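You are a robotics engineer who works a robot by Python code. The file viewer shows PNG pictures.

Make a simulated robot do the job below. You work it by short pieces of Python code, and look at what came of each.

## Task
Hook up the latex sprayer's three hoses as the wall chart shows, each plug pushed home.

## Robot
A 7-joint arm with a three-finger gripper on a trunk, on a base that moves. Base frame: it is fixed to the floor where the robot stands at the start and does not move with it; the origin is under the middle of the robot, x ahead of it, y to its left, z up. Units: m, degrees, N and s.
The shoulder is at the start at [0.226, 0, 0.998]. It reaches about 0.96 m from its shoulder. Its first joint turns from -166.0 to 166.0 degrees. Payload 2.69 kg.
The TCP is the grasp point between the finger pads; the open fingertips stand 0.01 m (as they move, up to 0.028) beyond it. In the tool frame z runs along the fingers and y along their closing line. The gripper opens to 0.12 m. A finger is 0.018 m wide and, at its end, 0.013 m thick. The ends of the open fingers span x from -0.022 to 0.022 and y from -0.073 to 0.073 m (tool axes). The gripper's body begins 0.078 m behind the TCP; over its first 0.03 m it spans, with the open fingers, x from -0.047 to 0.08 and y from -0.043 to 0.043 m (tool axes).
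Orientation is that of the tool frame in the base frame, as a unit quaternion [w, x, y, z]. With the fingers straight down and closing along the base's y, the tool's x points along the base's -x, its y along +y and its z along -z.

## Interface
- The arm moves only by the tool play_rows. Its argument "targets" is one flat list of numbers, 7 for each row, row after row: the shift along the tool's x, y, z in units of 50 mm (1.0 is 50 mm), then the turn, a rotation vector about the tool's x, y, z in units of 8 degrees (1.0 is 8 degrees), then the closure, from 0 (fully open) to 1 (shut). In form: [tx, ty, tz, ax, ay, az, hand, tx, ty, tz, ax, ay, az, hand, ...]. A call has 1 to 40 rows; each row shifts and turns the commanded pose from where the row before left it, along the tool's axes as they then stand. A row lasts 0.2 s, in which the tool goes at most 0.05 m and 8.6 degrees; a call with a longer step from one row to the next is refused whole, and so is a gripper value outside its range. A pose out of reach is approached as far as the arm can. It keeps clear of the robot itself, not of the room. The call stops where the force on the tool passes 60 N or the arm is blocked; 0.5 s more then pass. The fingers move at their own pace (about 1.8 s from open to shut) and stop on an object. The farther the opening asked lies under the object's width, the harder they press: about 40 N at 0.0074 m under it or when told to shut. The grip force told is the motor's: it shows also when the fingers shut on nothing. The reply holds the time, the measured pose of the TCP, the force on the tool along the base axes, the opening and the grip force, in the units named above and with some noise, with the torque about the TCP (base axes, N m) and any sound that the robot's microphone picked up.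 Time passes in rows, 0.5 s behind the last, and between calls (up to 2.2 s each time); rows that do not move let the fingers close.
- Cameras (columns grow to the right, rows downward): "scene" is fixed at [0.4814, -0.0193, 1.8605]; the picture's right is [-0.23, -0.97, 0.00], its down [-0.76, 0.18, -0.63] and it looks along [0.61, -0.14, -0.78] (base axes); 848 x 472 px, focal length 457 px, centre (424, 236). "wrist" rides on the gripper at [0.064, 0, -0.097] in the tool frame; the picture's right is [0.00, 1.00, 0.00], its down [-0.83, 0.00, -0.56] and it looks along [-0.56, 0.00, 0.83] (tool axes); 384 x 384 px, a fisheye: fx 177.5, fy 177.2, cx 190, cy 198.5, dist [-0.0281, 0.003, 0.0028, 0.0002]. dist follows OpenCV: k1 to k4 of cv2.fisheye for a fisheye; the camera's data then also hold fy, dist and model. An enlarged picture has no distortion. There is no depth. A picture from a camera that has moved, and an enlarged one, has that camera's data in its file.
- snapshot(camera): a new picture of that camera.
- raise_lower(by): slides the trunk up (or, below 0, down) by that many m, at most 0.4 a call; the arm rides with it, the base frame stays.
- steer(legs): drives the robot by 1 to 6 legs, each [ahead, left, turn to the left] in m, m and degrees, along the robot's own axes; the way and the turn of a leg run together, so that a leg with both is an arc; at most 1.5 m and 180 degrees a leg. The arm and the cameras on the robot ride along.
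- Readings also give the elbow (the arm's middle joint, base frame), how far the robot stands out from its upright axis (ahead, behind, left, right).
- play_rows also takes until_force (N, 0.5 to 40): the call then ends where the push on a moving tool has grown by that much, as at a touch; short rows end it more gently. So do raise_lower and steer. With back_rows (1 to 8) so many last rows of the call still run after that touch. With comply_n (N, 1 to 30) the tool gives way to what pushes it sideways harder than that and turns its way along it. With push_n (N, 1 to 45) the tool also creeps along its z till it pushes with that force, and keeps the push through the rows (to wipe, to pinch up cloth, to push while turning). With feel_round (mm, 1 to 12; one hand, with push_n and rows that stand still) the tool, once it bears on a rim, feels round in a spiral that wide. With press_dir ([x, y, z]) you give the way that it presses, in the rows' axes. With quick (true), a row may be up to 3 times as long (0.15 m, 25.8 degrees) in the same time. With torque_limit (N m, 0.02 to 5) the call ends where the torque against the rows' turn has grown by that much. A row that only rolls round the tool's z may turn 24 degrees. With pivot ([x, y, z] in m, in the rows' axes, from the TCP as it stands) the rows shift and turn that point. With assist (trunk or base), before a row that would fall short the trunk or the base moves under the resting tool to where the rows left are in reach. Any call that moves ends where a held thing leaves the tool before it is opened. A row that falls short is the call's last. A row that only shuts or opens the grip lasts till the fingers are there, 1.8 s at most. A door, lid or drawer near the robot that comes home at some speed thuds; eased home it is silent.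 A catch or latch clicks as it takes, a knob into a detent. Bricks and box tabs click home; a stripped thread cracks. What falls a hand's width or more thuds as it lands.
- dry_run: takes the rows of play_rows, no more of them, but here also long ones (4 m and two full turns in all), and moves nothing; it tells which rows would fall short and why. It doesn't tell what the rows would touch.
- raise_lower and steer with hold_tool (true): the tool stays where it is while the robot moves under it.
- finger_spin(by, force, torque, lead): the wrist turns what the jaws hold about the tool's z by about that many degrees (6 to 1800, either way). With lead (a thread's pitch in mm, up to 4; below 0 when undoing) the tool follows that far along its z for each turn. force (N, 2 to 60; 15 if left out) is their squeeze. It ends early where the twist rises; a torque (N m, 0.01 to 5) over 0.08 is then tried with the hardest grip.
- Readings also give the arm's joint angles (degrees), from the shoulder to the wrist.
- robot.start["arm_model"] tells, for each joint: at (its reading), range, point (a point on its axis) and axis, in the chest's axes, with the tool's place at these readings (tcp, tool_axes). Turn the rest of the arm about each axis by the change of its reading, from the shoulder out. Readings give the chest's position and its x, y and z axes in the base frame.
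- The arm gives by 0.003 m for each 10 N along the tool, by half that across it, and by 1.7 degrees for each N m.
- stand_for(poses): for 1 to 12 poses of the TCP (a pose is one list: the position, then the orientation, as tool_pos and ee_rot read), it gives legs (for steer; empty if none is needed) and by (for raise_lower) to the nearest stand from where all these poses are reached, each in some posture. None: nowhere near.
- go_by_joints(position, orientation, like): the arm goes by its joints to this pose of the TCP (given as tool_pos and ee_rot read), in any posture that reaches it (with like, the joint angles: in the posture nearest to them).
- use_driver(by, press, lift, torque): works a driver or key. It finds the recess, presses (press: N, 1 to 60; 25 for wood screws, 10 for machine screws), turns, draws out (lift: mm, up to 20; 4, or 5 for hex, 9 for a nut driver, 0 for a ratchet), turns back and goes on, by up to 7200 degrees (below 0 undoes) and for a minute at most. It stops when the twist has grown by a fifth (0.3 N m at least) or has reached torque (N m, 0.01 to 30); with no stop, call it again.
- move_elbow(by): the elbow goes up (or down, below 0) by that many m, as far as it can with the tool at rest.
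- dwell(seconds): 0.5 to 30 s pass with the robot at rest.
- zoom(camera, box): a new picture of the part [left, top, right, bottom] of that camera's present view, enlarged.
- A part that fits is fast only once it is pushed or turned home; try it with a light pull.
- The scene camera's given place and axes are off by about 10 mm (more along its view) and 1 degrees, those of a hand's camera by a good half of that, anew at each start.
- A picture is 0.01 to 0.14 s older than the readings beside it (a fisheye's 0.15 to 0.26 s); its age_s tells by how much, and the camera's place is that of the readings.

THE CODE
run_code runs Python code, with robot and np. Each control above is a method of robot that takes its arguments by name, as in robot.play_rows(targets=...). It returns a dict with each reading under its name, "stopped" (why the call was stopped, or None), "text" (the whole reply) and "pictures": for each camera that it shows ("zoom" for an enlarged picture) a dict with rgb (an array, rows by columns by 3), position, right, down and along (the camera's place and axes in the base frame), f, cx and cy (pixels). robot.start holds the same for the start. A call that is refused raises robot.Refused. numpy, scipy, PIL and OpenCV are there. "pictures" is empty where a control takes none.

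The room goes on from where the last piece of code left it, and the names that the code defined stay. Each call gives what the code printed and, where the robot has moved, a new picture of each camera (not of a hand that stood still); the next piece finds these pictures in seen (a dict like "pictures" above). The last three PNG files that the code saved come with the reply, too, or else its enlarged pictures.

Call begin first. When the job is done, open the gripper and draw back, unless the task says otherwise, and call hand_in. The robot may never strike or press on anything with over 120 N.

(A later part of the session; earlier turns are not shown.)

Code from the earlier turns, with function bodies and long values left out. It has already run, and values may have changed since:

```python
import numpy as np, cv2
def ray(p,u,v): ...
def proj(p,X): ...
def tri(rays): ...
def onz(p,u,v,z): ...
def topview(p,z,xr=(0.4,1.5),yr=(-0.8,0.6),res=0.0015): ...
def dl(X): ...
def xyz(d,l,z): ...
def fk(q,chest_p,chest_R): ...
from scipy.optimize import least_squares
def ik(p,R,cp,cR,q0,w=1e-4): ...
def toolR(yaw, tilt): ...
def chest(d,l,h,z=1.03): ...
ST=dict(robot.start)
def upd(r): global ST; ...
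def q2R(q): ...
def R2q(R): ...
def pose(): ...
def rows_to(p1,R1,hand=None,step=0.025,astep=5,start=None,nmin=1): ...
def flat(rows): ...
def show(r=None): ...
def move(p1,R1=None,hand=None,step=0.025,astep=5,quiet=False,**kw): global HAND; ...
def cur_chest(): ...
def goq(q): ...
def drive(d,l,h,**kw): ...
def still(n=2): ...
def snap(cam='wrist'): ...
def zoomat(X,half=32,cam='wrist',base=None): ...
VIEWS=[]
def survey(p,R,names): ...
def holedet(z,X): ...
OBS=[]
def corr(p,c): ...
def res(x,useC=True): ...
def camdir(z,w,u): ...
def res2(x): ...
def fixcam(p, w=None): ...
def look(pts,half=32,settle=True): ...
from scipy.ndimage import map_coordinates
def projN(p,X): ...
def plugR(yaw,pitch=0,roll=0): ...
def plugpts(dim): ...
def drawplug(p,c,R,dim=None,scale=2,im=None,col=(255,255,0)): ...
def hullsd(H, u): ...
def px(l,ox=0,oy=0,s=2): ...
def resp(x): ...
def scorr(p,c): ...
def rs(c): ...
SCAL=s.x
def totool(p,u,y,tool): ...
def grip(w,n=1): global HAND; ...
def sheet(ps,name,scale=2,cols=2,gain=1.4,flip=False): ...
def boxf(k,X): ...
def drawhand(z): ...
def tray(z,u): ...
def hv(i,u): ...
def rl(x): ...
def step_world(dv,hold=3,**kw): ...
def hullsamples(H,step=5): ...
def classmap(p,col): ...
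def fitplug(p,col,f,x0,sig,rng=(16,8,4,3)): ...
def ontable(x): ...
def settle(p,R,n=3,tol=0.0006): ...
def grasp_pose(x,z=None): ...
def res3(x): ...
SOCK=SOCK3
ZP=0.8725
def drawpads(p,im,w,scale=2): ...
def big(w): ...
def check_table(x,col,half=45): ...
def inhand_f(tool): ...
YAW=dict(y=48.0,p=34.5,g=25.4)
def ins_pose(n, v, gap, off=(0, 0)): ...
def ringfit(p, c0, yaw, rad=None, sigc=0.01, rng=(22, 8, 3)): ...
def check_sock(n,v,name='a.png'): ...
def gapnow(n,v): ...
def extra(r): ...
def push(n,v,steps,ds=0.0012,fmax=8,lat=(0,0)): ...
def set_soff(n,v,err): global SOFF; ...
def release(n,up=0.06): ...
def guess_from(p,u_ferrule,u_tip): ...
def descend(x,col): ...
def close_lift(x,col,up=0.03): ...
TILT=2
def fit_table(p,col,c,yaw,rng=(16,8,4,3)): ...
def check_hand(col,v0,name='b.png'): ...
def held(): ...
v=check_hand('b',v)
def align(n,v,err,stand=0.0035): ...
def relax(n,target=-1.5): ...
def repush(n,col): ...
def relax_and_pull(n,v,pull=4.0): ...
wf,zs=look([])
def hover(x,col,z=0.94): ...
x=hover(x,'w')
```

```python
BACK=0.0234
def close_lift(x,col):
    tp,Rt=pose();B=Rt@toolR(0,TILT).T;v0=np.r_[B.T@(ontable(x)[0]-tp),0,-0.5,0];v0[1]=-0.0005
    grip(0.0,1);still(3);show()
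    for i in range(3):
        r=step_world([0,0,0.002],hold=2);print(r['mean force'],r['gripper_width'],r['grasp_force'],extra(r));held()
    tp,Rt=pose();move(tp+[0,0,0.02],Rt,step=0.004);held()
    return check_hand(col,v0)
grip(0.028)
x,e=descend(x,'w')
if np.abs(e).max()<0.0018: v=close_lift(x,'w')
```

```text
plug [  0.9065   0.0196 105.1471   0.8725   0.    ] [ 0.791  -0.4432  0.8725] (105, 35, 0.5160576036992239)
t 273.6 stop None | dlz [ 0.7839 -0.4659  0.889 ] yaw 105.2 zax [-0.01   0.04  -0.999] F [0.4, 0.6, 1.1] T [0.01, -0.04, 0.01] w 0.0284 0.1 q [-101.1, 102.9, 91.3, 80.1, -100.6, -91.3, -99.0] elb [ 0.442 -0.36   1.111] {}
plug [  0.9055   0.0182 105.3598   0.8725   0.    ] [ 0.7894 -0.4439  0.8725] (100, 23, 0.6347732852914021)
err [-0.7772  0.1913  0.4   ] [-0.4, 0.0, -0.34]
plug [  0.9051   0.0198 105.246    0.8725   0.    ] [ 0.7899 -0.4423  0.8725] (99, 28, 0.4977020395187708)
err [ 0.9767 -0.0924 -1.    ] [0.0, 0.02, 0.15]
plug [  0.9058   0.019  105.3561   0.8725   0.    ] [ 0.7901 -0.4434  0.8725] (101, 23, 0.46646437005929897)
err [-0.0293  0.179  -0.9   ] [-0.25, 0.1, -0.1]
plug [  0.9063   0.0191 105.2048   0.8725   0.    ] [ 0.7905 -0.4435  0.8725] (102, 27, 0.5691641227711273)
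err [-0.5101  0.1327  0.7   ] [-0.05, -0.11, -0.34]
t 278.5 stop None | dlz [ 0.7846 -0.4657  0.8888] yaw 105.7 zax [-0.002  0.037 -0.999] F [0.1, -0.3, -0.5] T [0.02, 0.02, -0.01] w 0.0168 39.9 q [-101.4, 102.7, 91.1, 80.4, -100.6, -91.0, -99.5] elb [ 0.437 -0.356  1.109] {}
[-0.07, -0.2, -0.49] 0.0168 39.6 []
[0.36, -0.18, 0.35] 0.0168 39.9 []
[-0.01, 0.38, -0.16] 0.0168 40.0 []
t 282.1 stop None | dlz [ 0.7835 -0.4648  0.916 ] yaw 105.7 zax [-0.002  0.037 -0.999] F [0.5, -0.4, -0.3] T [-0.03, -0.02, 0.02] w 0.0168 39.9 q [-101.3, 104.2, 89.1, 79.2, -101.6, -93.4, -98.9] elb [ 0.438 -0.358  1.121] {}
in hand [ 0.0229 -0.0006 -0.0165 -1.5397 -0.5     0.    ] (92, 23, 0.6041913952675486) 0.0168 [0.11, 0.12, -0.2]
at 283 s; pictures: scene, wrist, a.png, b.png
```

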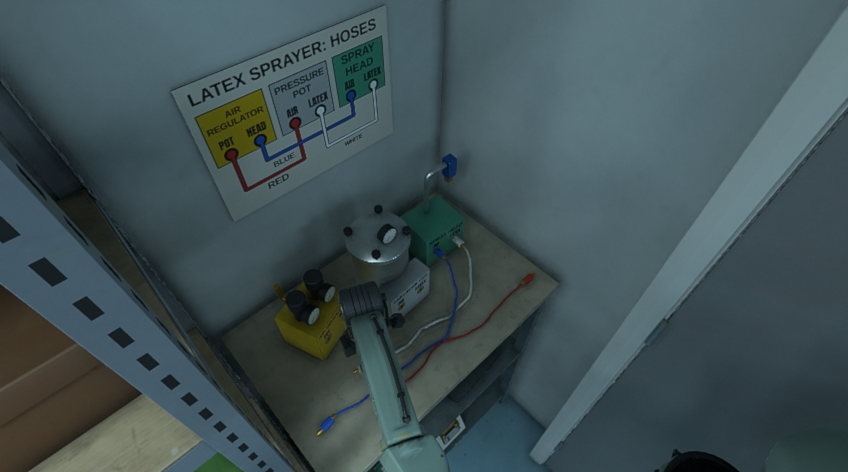

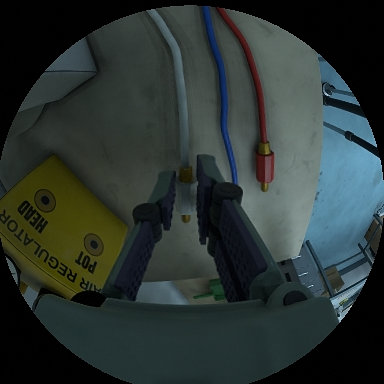

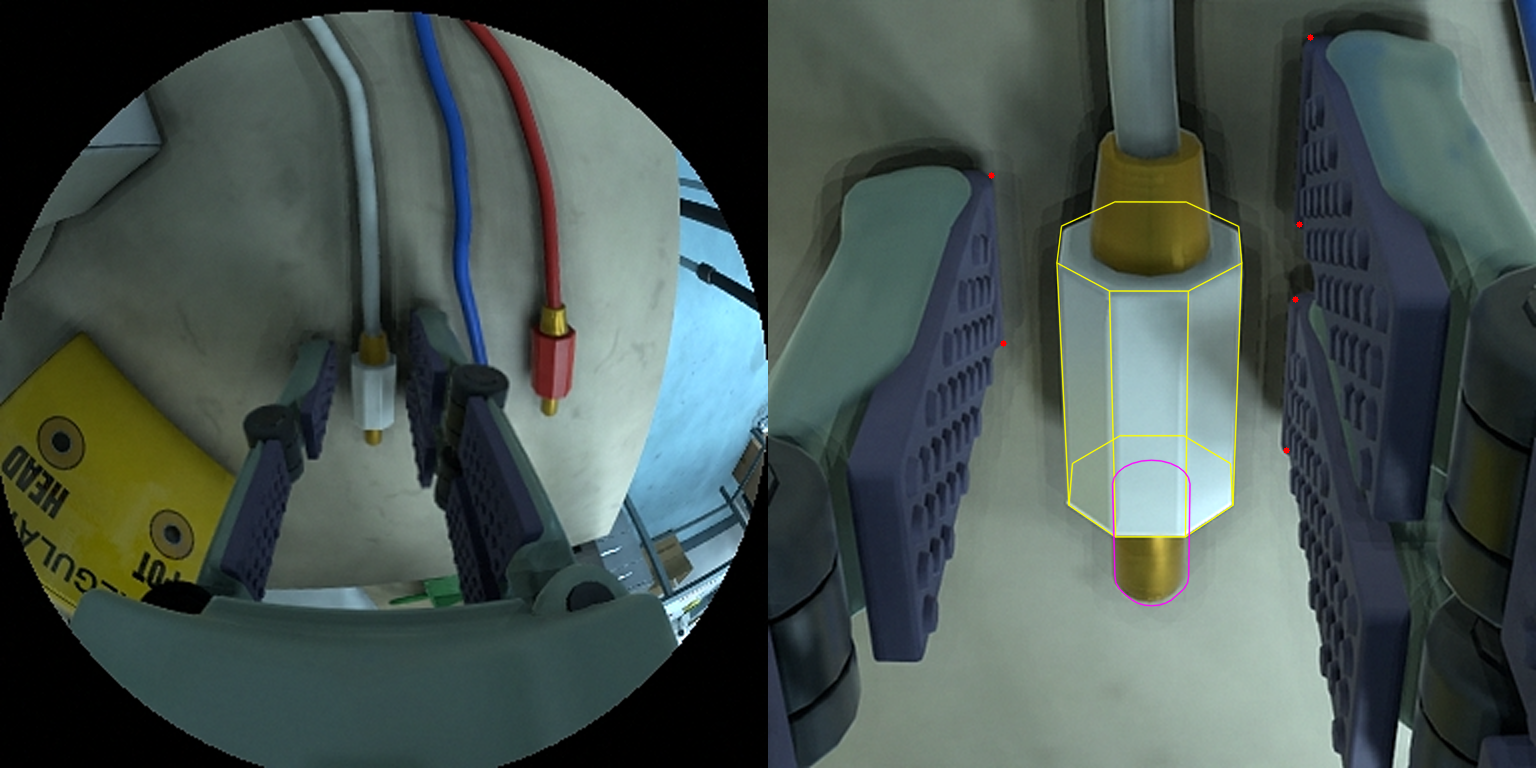

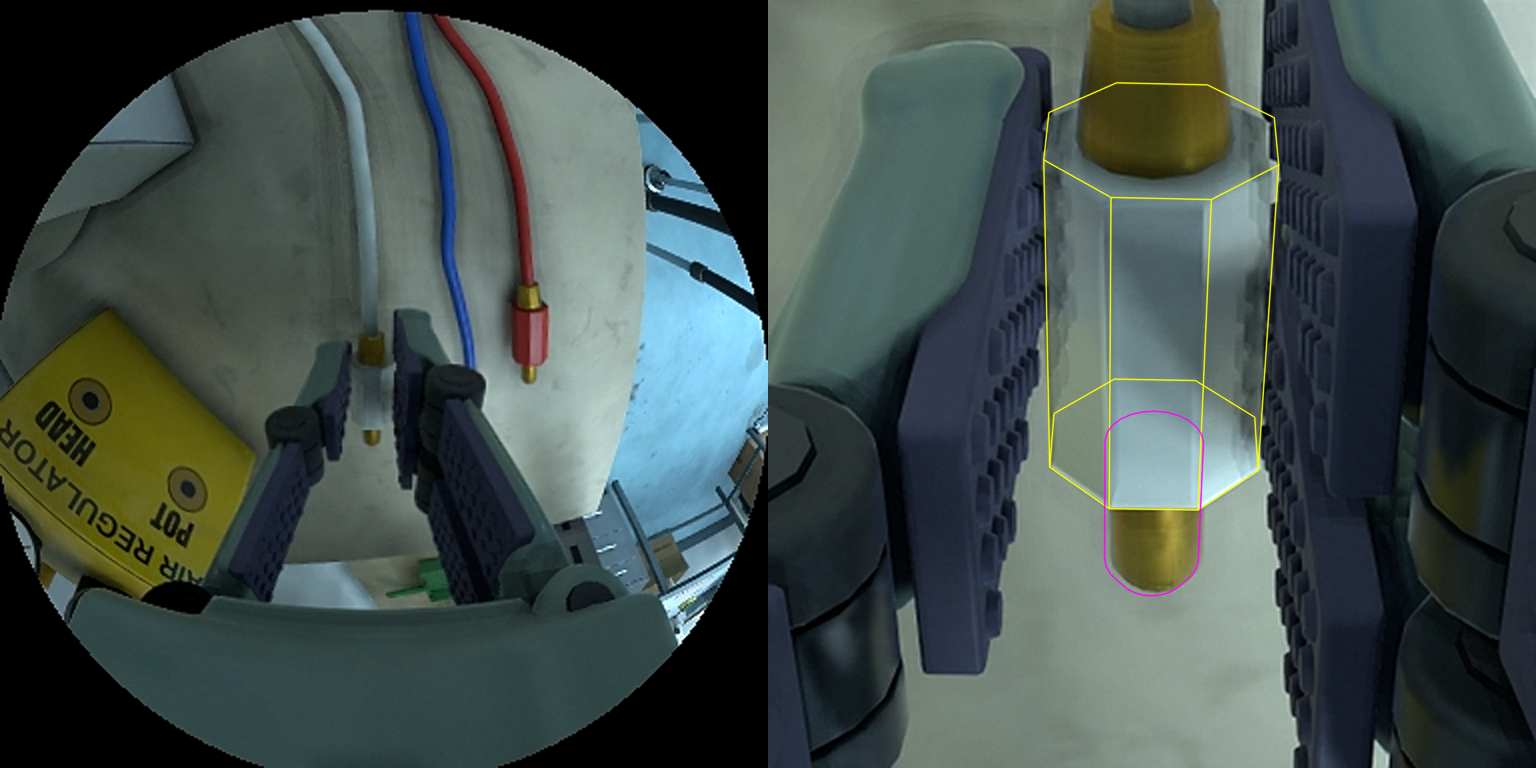

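```python
v[3]=-0.6
move(xyz(0.775,-0.48,0.945),toolR(80,TILT),step=0.008,astep=3);held()
move(xyz(0.76,-0.54,0.945),toolR(40,TILT),step=0.008,astep=3);held()
move(xyz(0.76,-0.66,0.945),toolR(35,TILT),step=0.008,astep=3);held()
p,R=ins_pose('pL',v,0.04);move(p,R,step=0.008,astep=3);held()
v=check_hand('w',v)
p,R=ins_pose('pL',v,0.022,(0,0.001));move(p,R,step=0.005,until_force=4);held()
err=check_sock('pL',v)
```

```text
t 284.9 stop None | dlz [ 0.7757 -0.4815  0.9444] yaw 79.8 zax [ 0.006  0.034 -0.999] F [0.0, -0.1, -0.2] T [0.02, 0.0, 0.04] w 0.0168 40.0 q [-101.6, 105.8, 86.1, 81.1, -103.1, -95.6, -75.3] elb [ 0.433 -0.363  1.133] {}
t 288.1 stop None | dlz [ 0.7604 -0.5395  0.9457] yaw 40.0 zax [ 0.028  0.023 -0.999] F [-0.9, -1.0, -0.5] T [-0.01, -0.03, 0.03] w 0.0168 39.9 q [-100.5, 104.0, 82.5, 88.6, -102.3, -96.2, -44.6] elb [ 0.44  -0.36   1.123] {}
t 291.8 stop None | dlz [ 0.7591 -0.6598  0.9456] yaw 35.1 zax [ 0.024  0.024 -0.999] F [0.2, 0.7, 0.0] T [0.02, -0.04, -0.05] w 0.0168 39.4 q [-88.4, 104.9, 82.8, 89.7, -103.2, -96.1, -52.8] elb [ 0.493 -0.418  1.128] {}
t 293.0 stop None | dlz [ 0.7767 -0.6758  0.9305] yaw 34.9 zax [ 0.033  0.023 -0.999] F [0.5, 0.1, 0.6] T [0.04, 0.0, -0.03] w 0.0168 40.0 q [-85.1, 103.9, 84.8, 86.6, -101.9, -94.5, -52.5] elb [ 0.504 -0.434  1.123] {}
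in hand [ 0.0229 -0.0006 -0.0165 -1.473  -0.5     0.    ] (74, 21, 0.8179352257145069) 0.0168 [0.08, 0.22, -0.34]
t 294.7 stop None | dlz [ 0.7926 -0.6736  0.9331] yaw 35.4 zax [ 0.029  0.02  -0.999] F [-0.2, 1.0, 0.0] T [0.03, -0.01, -0.05] w 0.0168 39.2 q [-83.2, 103.7, 85.0, 82.4, -101.4, -95.2, -50.5] elb [ 0.511 -0.445  1.121] {}
socket seen - map [ 0.4882 -0.4845  0.3138] (79, 0.08113804018594281) | socket - tip (mm) [ 9.0729 -0.7718 -0.6862]
at 295 s; pictures: scene, wrist, b.png, a.png
```

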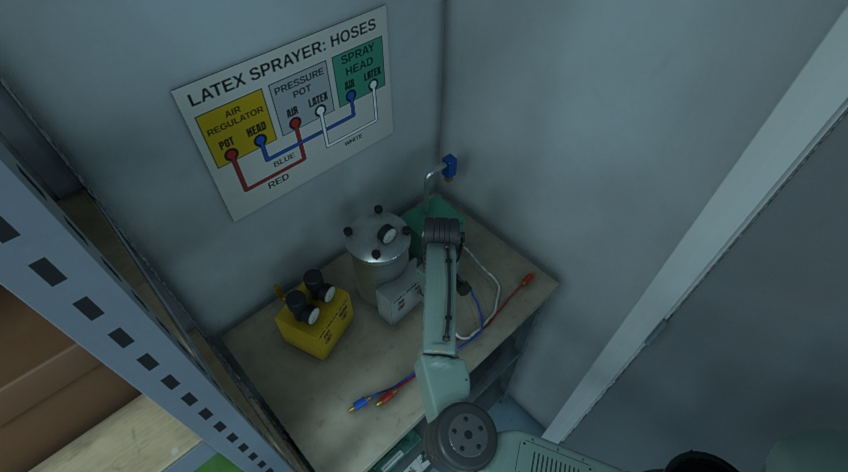

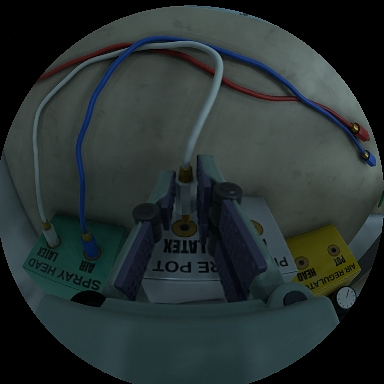

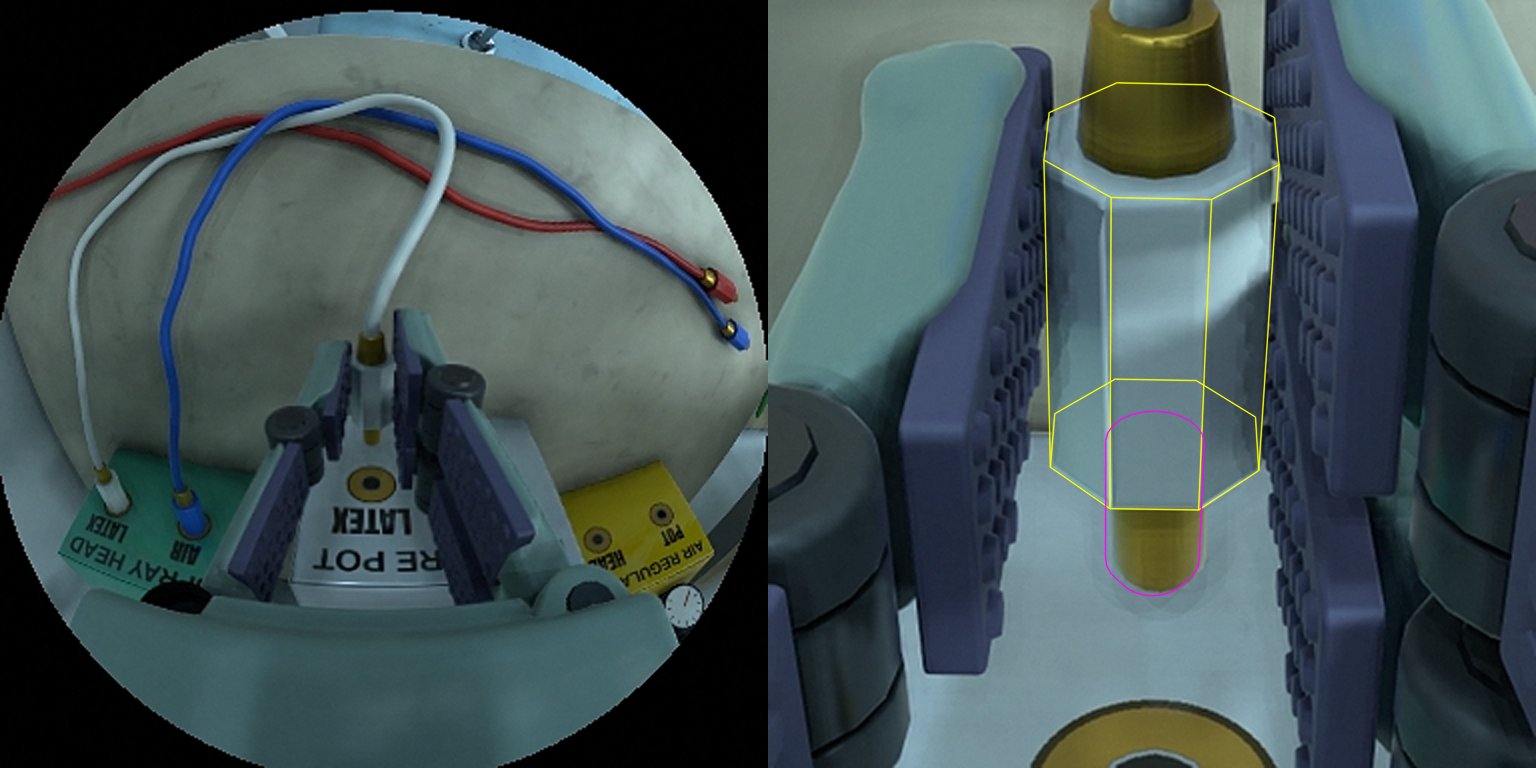

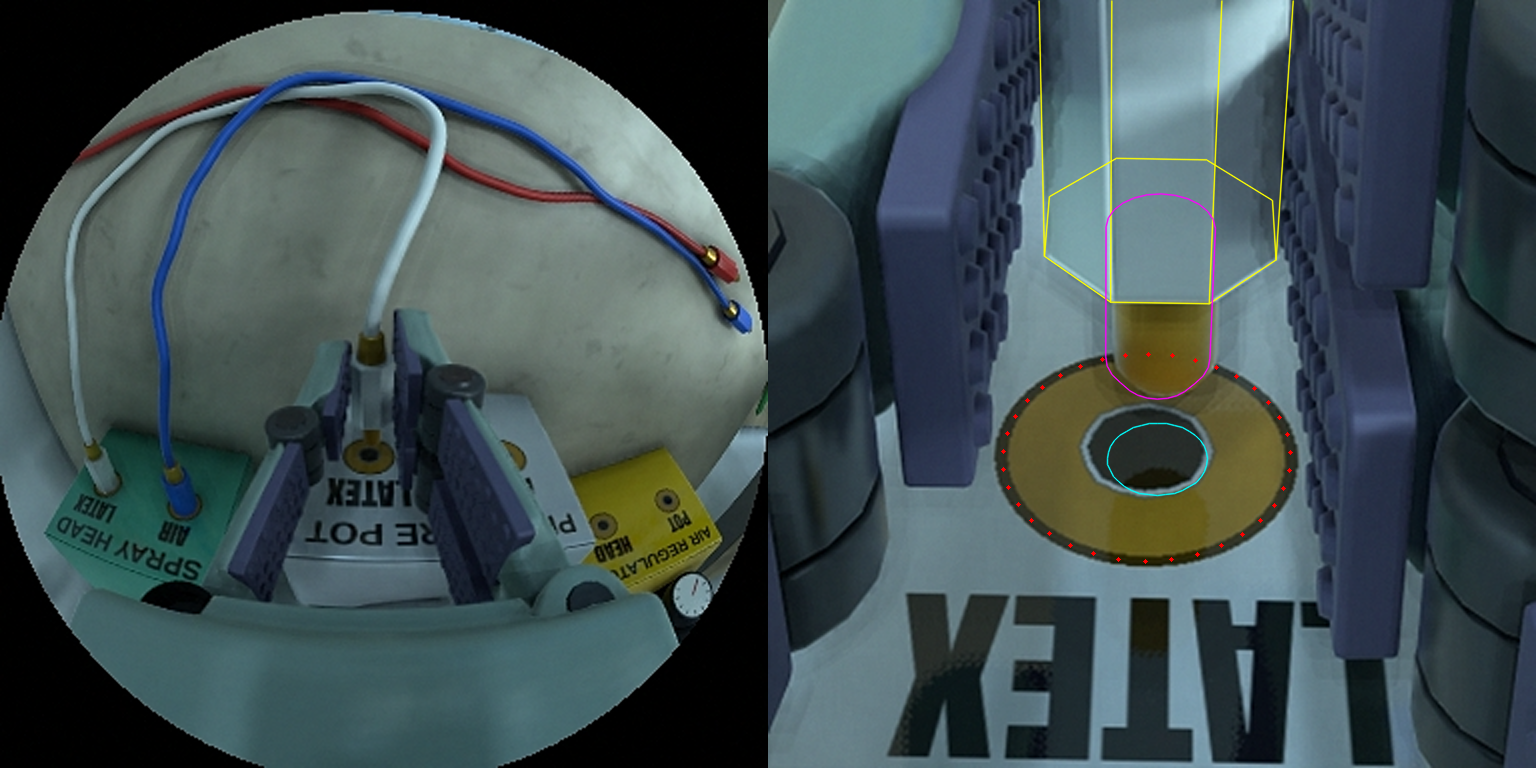

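```python
v[3]=-0.7
err=check_sock('pL',v)
err=align('pL',v,err)
set_soff('pL',v,err)
r=push('pL',v,6,0.0012,5,lat=(err[1]*0.5,err[2]*0.5))
err=check_sock('pL',v)
```

```text
socket seen - map [0.5666 2.2681 0.0927] (79, 0.08155511031867832) | socket - tip (mm) [ 9.1661 -1.0098 -0.8073]
socket seen - map [0.741  0.3586 0.3453] (77, 0.07180849051257633) | socket - tip (mm) [ 6.3569 -0.182  -0.3553]
socket seen - map [ 1.2194 -0.9073  0.5842] (74, 0.0690081910616142) | socket - tip (mm) [ 3.7131 -0.1821 -0.1037]
[16.8 -1.9  0.7] [ 0.3  0.4 -0.1] [0.05, 0.01, -0.03] 0.0168 []
[16.7 -1.9  0.6] [-3.9  0.2 -0.1] [-0.04, 0.05, 0.03] 0.0168 []
[16.7 -1.9  0.7] [-3.6  0.2 -0.2] [-0.03, 0.08, 0.0] 0.0168 []
[16.6 -1.9  0.6] [-8.2  0.6  0.2] [-0.11, 0.15, -0.02] 0.0168 []
socket seen - map [ 0.684   0.9289 -0.221 ] (74, 0.08388344065122458) | socket - tip (mm) [ 2.0922 -0.1166  0.0449]
at 302 s; pictures: scene, wrist, a.png
```

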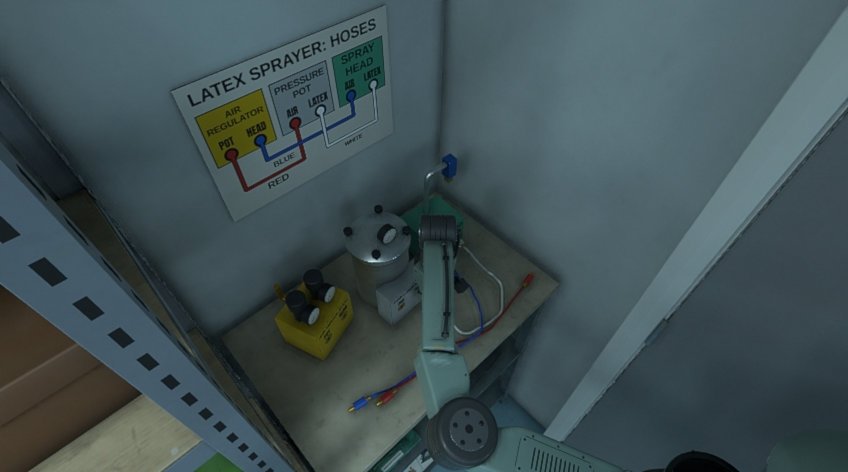

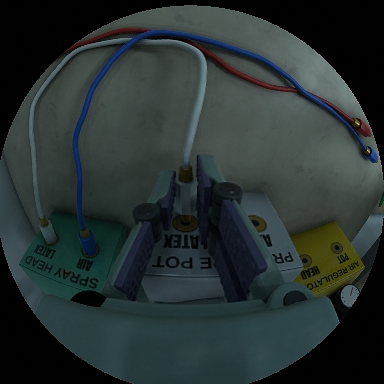

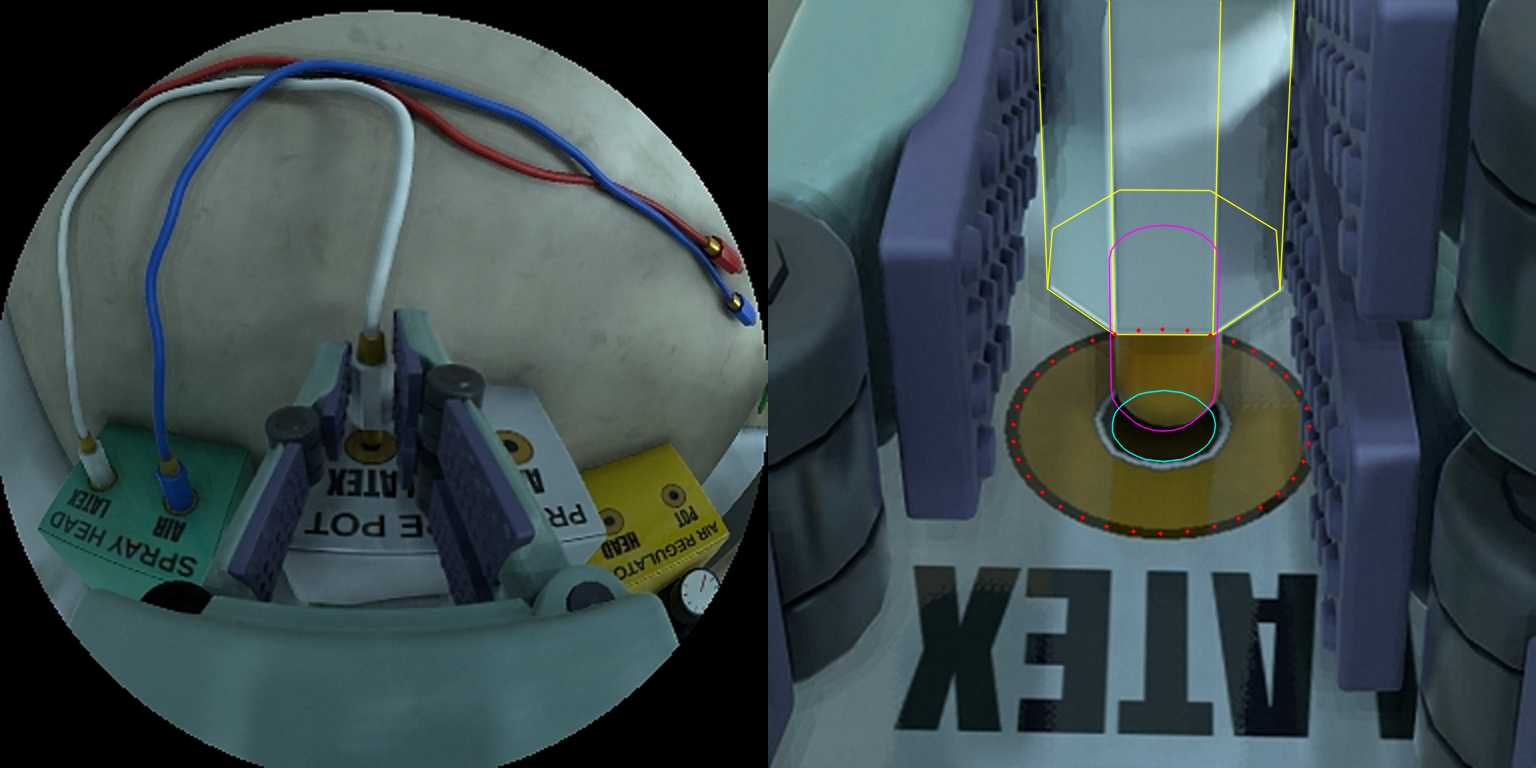

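```python
step_world(plugR(YAW['p'])@[-0.006,0,0],hold=1)
def ringfit(p,c0,yaw,rad=None,sigc=0.01,rng=(22,8,3)):
    Rb=plugR(yaw);g0=cv2.GaussianBlur(p['rgb'].astype(np.float32),(0,0),0.6);g=np.log(g0+6);m=g[...,0]*.5+g[...,1]*.5;cb=classmap(p,'brass');lin=g0@np.array([.3,.59,.11],np.float32)
    a=np.radians(np.arange(0,360,3));U=np.stack([0*a,np.cos(a),np.sin(a)],1)@Rb.T
    x=np.r_[c0,rad or 0.0113];x0=x.copy()
    for k in rng:
        P=projN(p,x[:3]+U*x[3]);T=np.roll(P,-1,0)-np.roll(P,1,0);N=np.stack([T[:,1],-T[:,0]],1);N/=np.linalg.norm(N,axis=1)[:,None]
        N*=np.sign(((P-P.mean(0))*N).sum(1))[:,None];pts=[]
        for u,n in zip(P,N):
            ts=np.arange(-k,k+.01,0.25);Q=u+ts[:,None]*n
            if Q.min()<8 or Q.max()>375: continue
            S=lambda o,mm=m:map_coordinates(mm,(Q+o*n)[:,::-1].T,order=1)
            sc=(np.minimum(S(-4.5),S(4.5))-S(0))*(S(-6,cb)>0.3);i=np.argmax(sc)
            if sc[i]>0.12 and 0<i<len(ts)-1:
                t2=np.arange(-7,7.01,0.1);pr=map_coordinates(lin,(Q[i]+t2[:,None]*n)[:,::-1].T,order=1);j=50+np.argmin(pr[50:91]);lo=pr[j]
                hi0,hi1=pr[:8].mean(),pr[-8:].mean()
                l=np.where(pr[:j]>(lo+hi0)/2)[0];r_=np.where(pr[j:]>(lo+hi1)/2)[0]
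                if len(l) and len(r_): pts.append(Q[i]+n*(t2[l[-1]]+t2[j+r_[0]])/2)
        if len(pts)<12: return None,0
        rays=np.array([ray(p,*u)[1] for u in pts]);o=p['position']
        def rr(x):
            t=((x[:3]-o)@Rb[:,0])/(rays@Rb[:,0]);X=o+rays*t[:,None]
            return np.r_[(np.linalg.norm(X-x[:3],axis=1)-x[3])/0.0001,(x[:3]-x0[:3])/sigc,(x[3]-x0[3])/(1e-6 if rad else 1),((x[:3]-x0[:3])@Rb[:,0])/(1 if rad else 1e-5)]
        s=least_squares(rr,x,x_scale=0.001,loss='soft_l1' if k>4 else 'cauchy');x=s.x
    return x,(len(pts),float(np.median(np.abs(s.fun[:len(pts)]))*0.1))
rads={'y':[],'p':[],'g':[]}
for vi,n,z,u in OBS:
    xx,q=ringfit(fixcam(z,VIEWS[vi][0]),SOCK[n],YAW[n[0]],None,rng=(10,4,3))
    if xx is not None and q[0]>60: rads[n[0]].append(xx[3])
print({k:(np.median(r_),np.std(r_)) for k,r_ in rads.items()});RAD=float(np.median(sum(rads.values(),[])))
err=check_sock('pL',v)
```

```text
{'y': (np.float64(0.011141573571801639), np.float64(0.00012240082218739192)), 'p': (np.float64(0.011227496618607485), np.float64(8.690628094532779e-05)), 'g': (np.float64(0.011256221791968564), np.float64(6.395467106688148e-05))}
socket seen - map [-0.7305 -0.225   0.747 ] (100, 0.08541892739338375) | socket - tip (mm) [ 3.8501 -0.297   0.6378]
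at 303 s; pictures: scene, wrist, a.png
```

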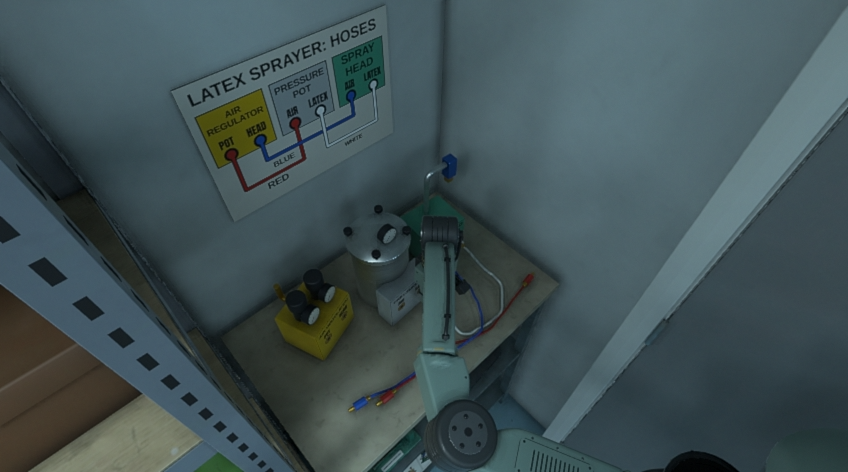

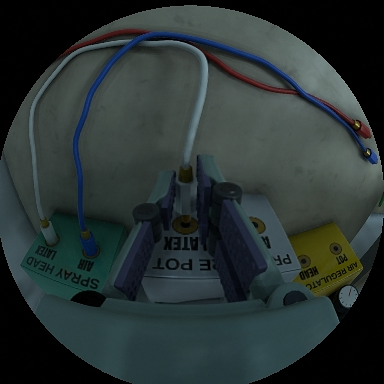

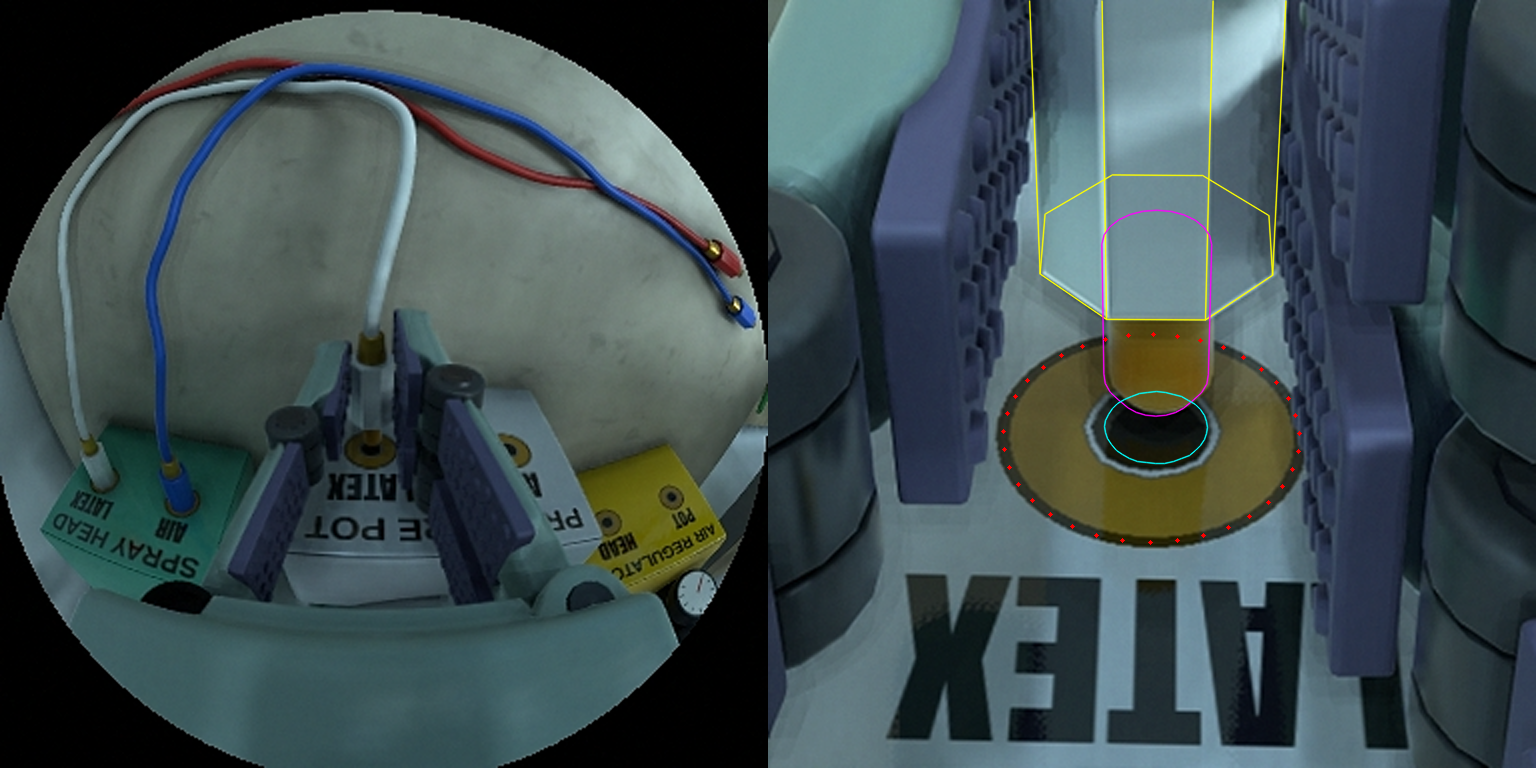

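```python
v[:3]+=[0.0011,0,-0.0012]
err=check_sock('pL',v)
err=align('pL',v,err,0.003)
set_soff('pL',v,err)
r=push('pL',v,5,0.0012,5,lat=(err[1]*0.5,err[2]*0.5))
err=check_sock('pL',v)
```

```text
socket seen - map [-0.8921 -0.1478  1.1556] (101, 0.09045218768260685) | socket - tip (mm) [ 2.5857 -0.2358  2.2436]
socket seen - map [-0.4524 -0.4327  1.593 ] (98, 0.07980446669439943) | socket - tip (mm) [ 3.5999  0.3602 -0.0457]
[15.7 -0.6  1.3] [ 0.2  0.3 -0.6] [0.01, 0.0, -0.02] 0.0168 []
[14.2 -1.1  0.9] [-0.1  0.6 -0.5] [0.0, 0.0, -0.02] 0.0168 []
[13.1  0.1  0.3] [ 0.1  0.2 -0.2] [-0.01, 0.05, 0.02] 0.0168 []
[13.1  0.1  0.4] [ 0.1  0.2 -0.1] [-0.01, -0.01, 0.0] 0.0168 []
[11.1 -0.6 -0. ] [-0.9 -1.2  1.6] [0.0, -0.08, -0.06] 0.0168 []
socket seen - map [-0.7723  0.5139  2.231 ] (74, 0.03815151734070949) | socket - tip (mm) [-3.2552  0.4007  0.6684]
at 310 s; pictures: scene, wrist, a.png
```

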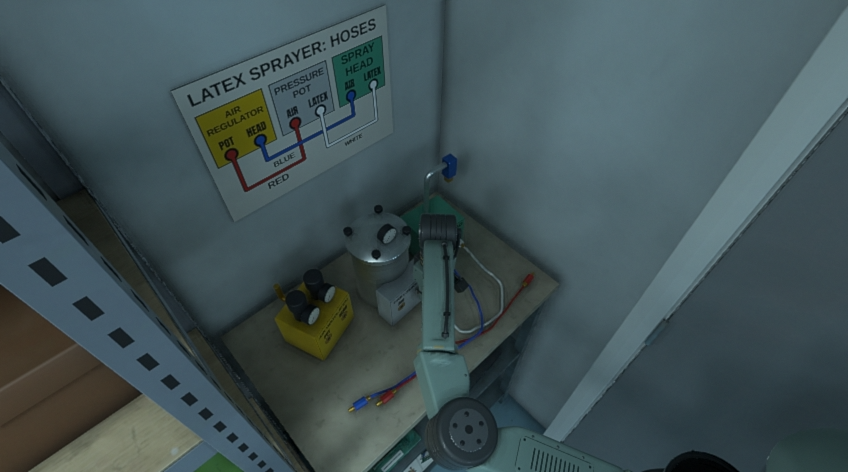

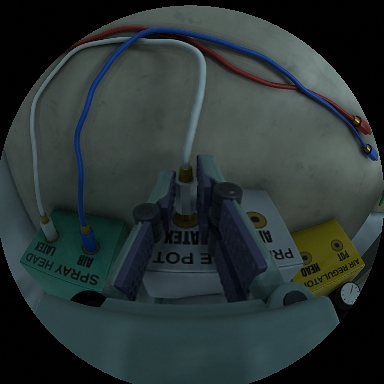

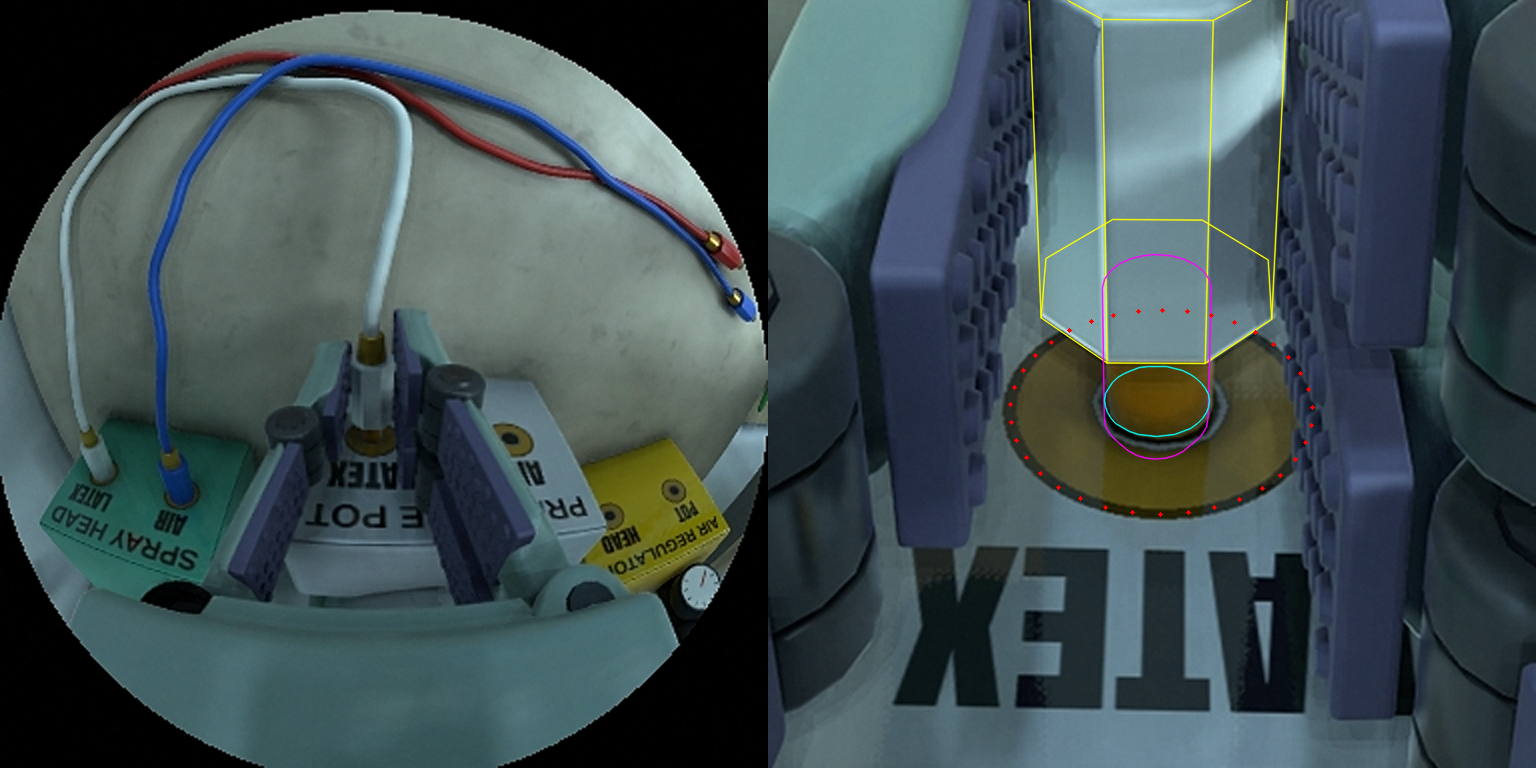

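```python
def push(n,v,steps,ds=0.0012,fmax=8,lat=(0,0)):
    Rb=plugR(YAW[n[0]]);lat=np.array(lat,float);snapd=False
    for i in range(steps):
        r=step_world(Rb@np.r_[ds,lat])
        F=Rb.T@np.array(r.get('mean force',r['force']));T=Rb.T@np.array(r['torque']);print(np.round(gapnow(n,v)*1e3,1),np.round(F,1),np.round(T,2),r['gripper_width'],extra(r))
        lat=np.clip(np.where(np.abs(F[1:]-[0,-0.4])>1.3,F[1:]*0.00012,0),-0.0004,0.0004)
        if abs(F[0])>fmax or r['stopped'] or T[1]<-0.3: break
    return r
r=push('pL',v,22,0.001,19)
err=check_sock('pL',v)
```

```text
[10.7  0.1  0.1] [-2.1 -0.9  0.2] [-0.    0.05 -0.04] 0.0168 []
[10.6  0.2  0.2] [-2.6 -1.2  1.4] [-0.03 -0.03 -0.07] 0.0168 []
[ 8.9  0.5 -0.2] [-3.4 -1.3  0.3] [-0.06  0.02 -0.07] 0.0168 []
[8.  0.6 0.2] [-3.3 -0.9 -0.3] [-0.03  0.04 -0.05] 0.0168 []
[ 7.3  0.3 -0.4] [-3.4 -1.2  0.4] [-0.05  0.07 -0.06] 0.0168 []
[ 6.8  1.3 -1.3] [-4.8 -1.   0. ] [-0.02  0.08 -0.1 ] 0.0168 []
[ 6.4  1.3 -1.2] [-5.9 -1.1  0. ] [ 0.    0.14 -0.05] 0.0168 []
[ 6.4  0.  -0.6] [-6.6 -1.2 -0. ] [-0.    0.14 -0.05] 0.0168 []
[ 5.6  1.3 -0.4] [-9.3 -0.2  0. ] [-0.    0.19 -0.06] 0.0168 []
[ 5.3  1.3 -0.5] [-10.3  -0.2  -0.2] [-0.01  0.23 -0.05] 0.0168 []
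[ 4.7  0.5 -1.2] [-12.    0.8  -0. ] [0.02 0.23 0.02] 0.0168 []
[ 3.1  0.4 -1.3] [-10.2  -0.1  -0. ] [ 0.    0.18 -0.04] 0.0168 []
[ 1.9 -0.1 -1.1] [-9.9 -0.6 -0.1] [ 0.01  0.21 -0.06] 0.0168 ['heard: snap']
[1.  0.8 0.1] [-10.1  -1.2  -0. ] [ 0.01  0.2  -0.05] 0.0168 []
[ 0.9  0.8 -0. ] [-10.9  -0.9   0.4] [-0.    0.19 -0.05] 0.0168 []
[0.8 0.8 0.1] [-15.5  -0.3   0.2] [-0.    0.24 -0.07] 0.0168 []
[0.7 0.7 0.1] [-19.6   0.8   0.4] [ 0.04  0.31 -0.07] 0.0168 []
socket seen - map [-2.3639 -0.595   2.6276] (49, 0.02827245413863054) | socket - tip (mm) [-15.1631   0.5161   1.4913]
at 325 s; pictures: scene, wrist, a.png
```

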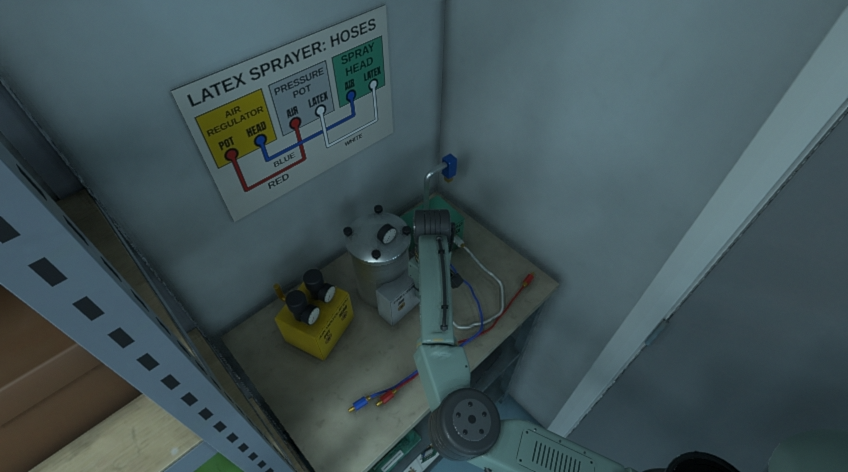

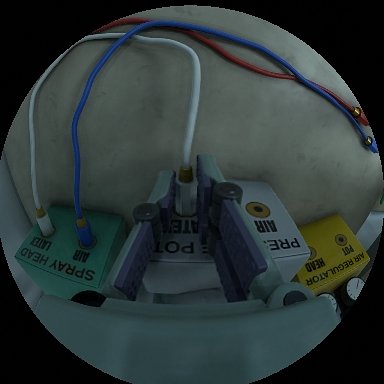

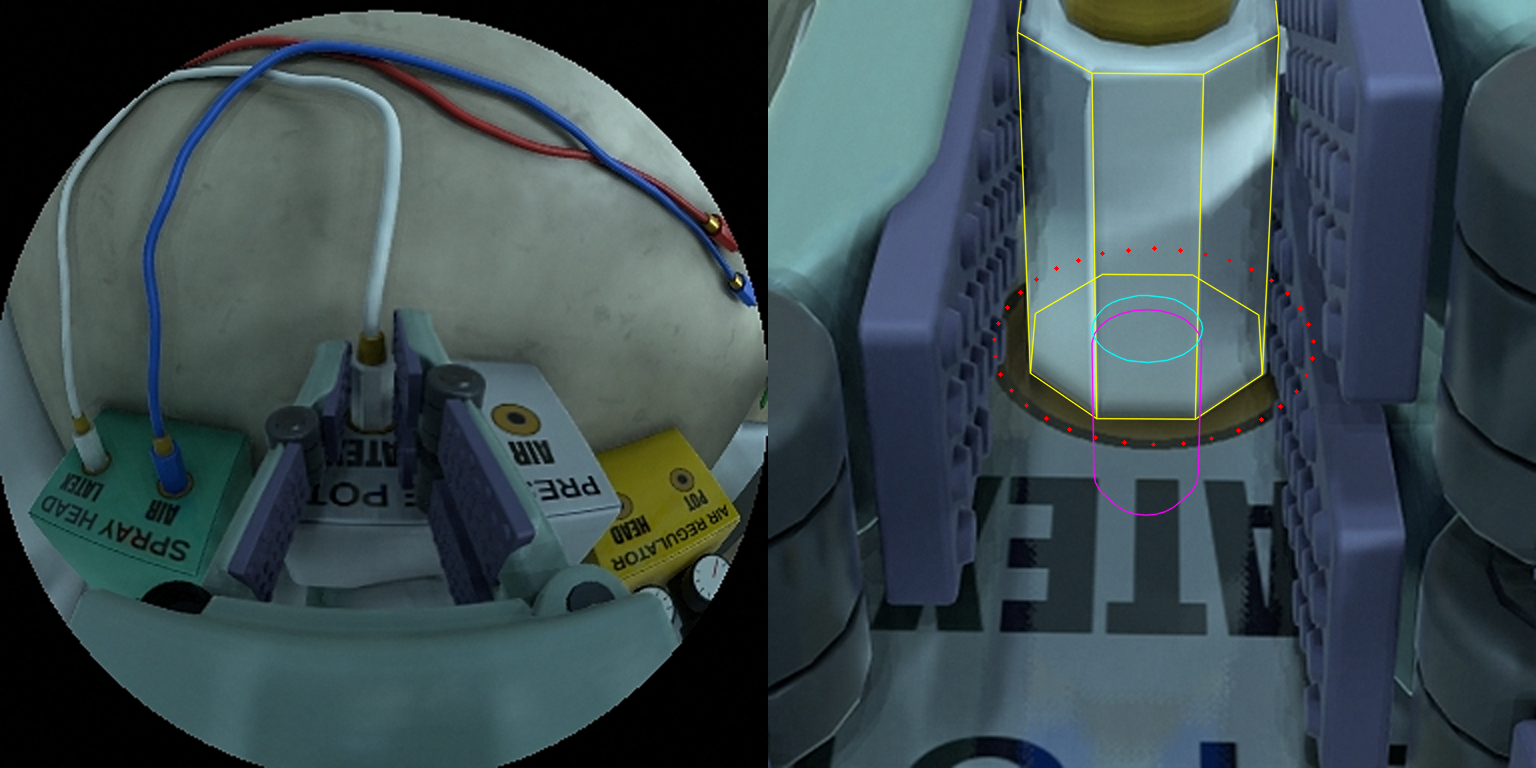

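```python
repush('pL','w');relax_and_pull('pL',v);release('pL')
wf,zs=look([SOCK['pL']-plugR(YAW['p'])[:,0]*0.012],32);sheet([wf,zs[0]],'b.png')
move(xyz(0.75,-0.62,1.0),toolR(50,TILT))
move(xyz(0.72,-0.48,0.97),toolR(115,TILT))
wf,zs=look([xyz(0.72,-0.42,ZP)],60);sheet([wf,zs[0]],'a.png')
```

```text
relaxed [-1.3 -0.6 -0.4] [0.8 0.7 0.1]
regrip 0.0168 [3.1 0.2 0.4]
[3.  0.4 0.3] [-4.1  0.5  0. ] [-0.    0.06  0.02] 0.0168 []
[3.  0.3 0.4] [-8.1  0.7 -0.1] [0.04 0.17 0.01] 0.0168 []
[2.8 0.3 0.3] [-12.9   1.6  -0. ] [ 0.03  0.24 -0.05] 0.0168 []
[2.9 0.3 0.5] [-15.4   0.2   0.1] [ 0.02  0.26 -0.02] 0.0168 []
[2.8 0.3 0.5] [-19.5   0.7  -0.1] [ 0.02  0.34 -0.02] 0.0168 []
relaxed [-2.7 -0.4  0.1] [2.9 0.3 0.7]
pull [2.8 0.3 0.7] [-1.2 -0.4  0.4] []
pull [2.8 0.3 0.7] [-0.2 -0.  -0.3] []
pull [2.8 0.4 0.7] [ 3.6 -1.2 -0.1] []
pull [2.9 0.4 0.7] [ 3.6 -0.9  0. ] []
pull [ 2.6  0.2 -0.5] [ 7.5 -1.1  0.1] []
end [ 2.7  0.2 -0.6] [-3.5 -0.2  0.2]
t 349.3 stop None | dlz [ 0.7927 -0.6757  0.9962] yaw 35.5 zax [ 0.027  0.019 -0.999] F [0.1, -0.2, 0.6] T [-0.04, -0.03, 0.04] w 0.0343 0.0 q [-81.6, 107.5, 81.2, 77.8, -104.1, -100.6, -49.2] elb [ 0.51  -0.457  1.146] {}
t 350.9 stop None | dlz [ 0.748  -0.6203  0.9995] yaw 49.7 zax [ 0.031  0.032 -0.999] F [-0.1, -0.7, 0.1] T [-0.03, -0.01, 0.01] w 0.0343 0.0 q [-93.5, 108.4, 78.4, 89.2, -106.5, -99.8, -63.6] elb [ 0.463 -0.4    1.156] {}
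t 354.1 stop None | dlz [ 0.7197 -0.4794  0.9697] yaw 115.4 zax [-0.014  0.03  -0.999] F [-0.4, -1.3, 0.5] T [0.01, -0.01, -0.01] w 0.0343 0.0 q [-109.7, 110.8, 84.4, 91.7, -109.2, -95.4, -114.1] elb [ 0.39  -0.343  1.162] {}
at 355 s; pictures: scene, wrist, b.png, a.png
```

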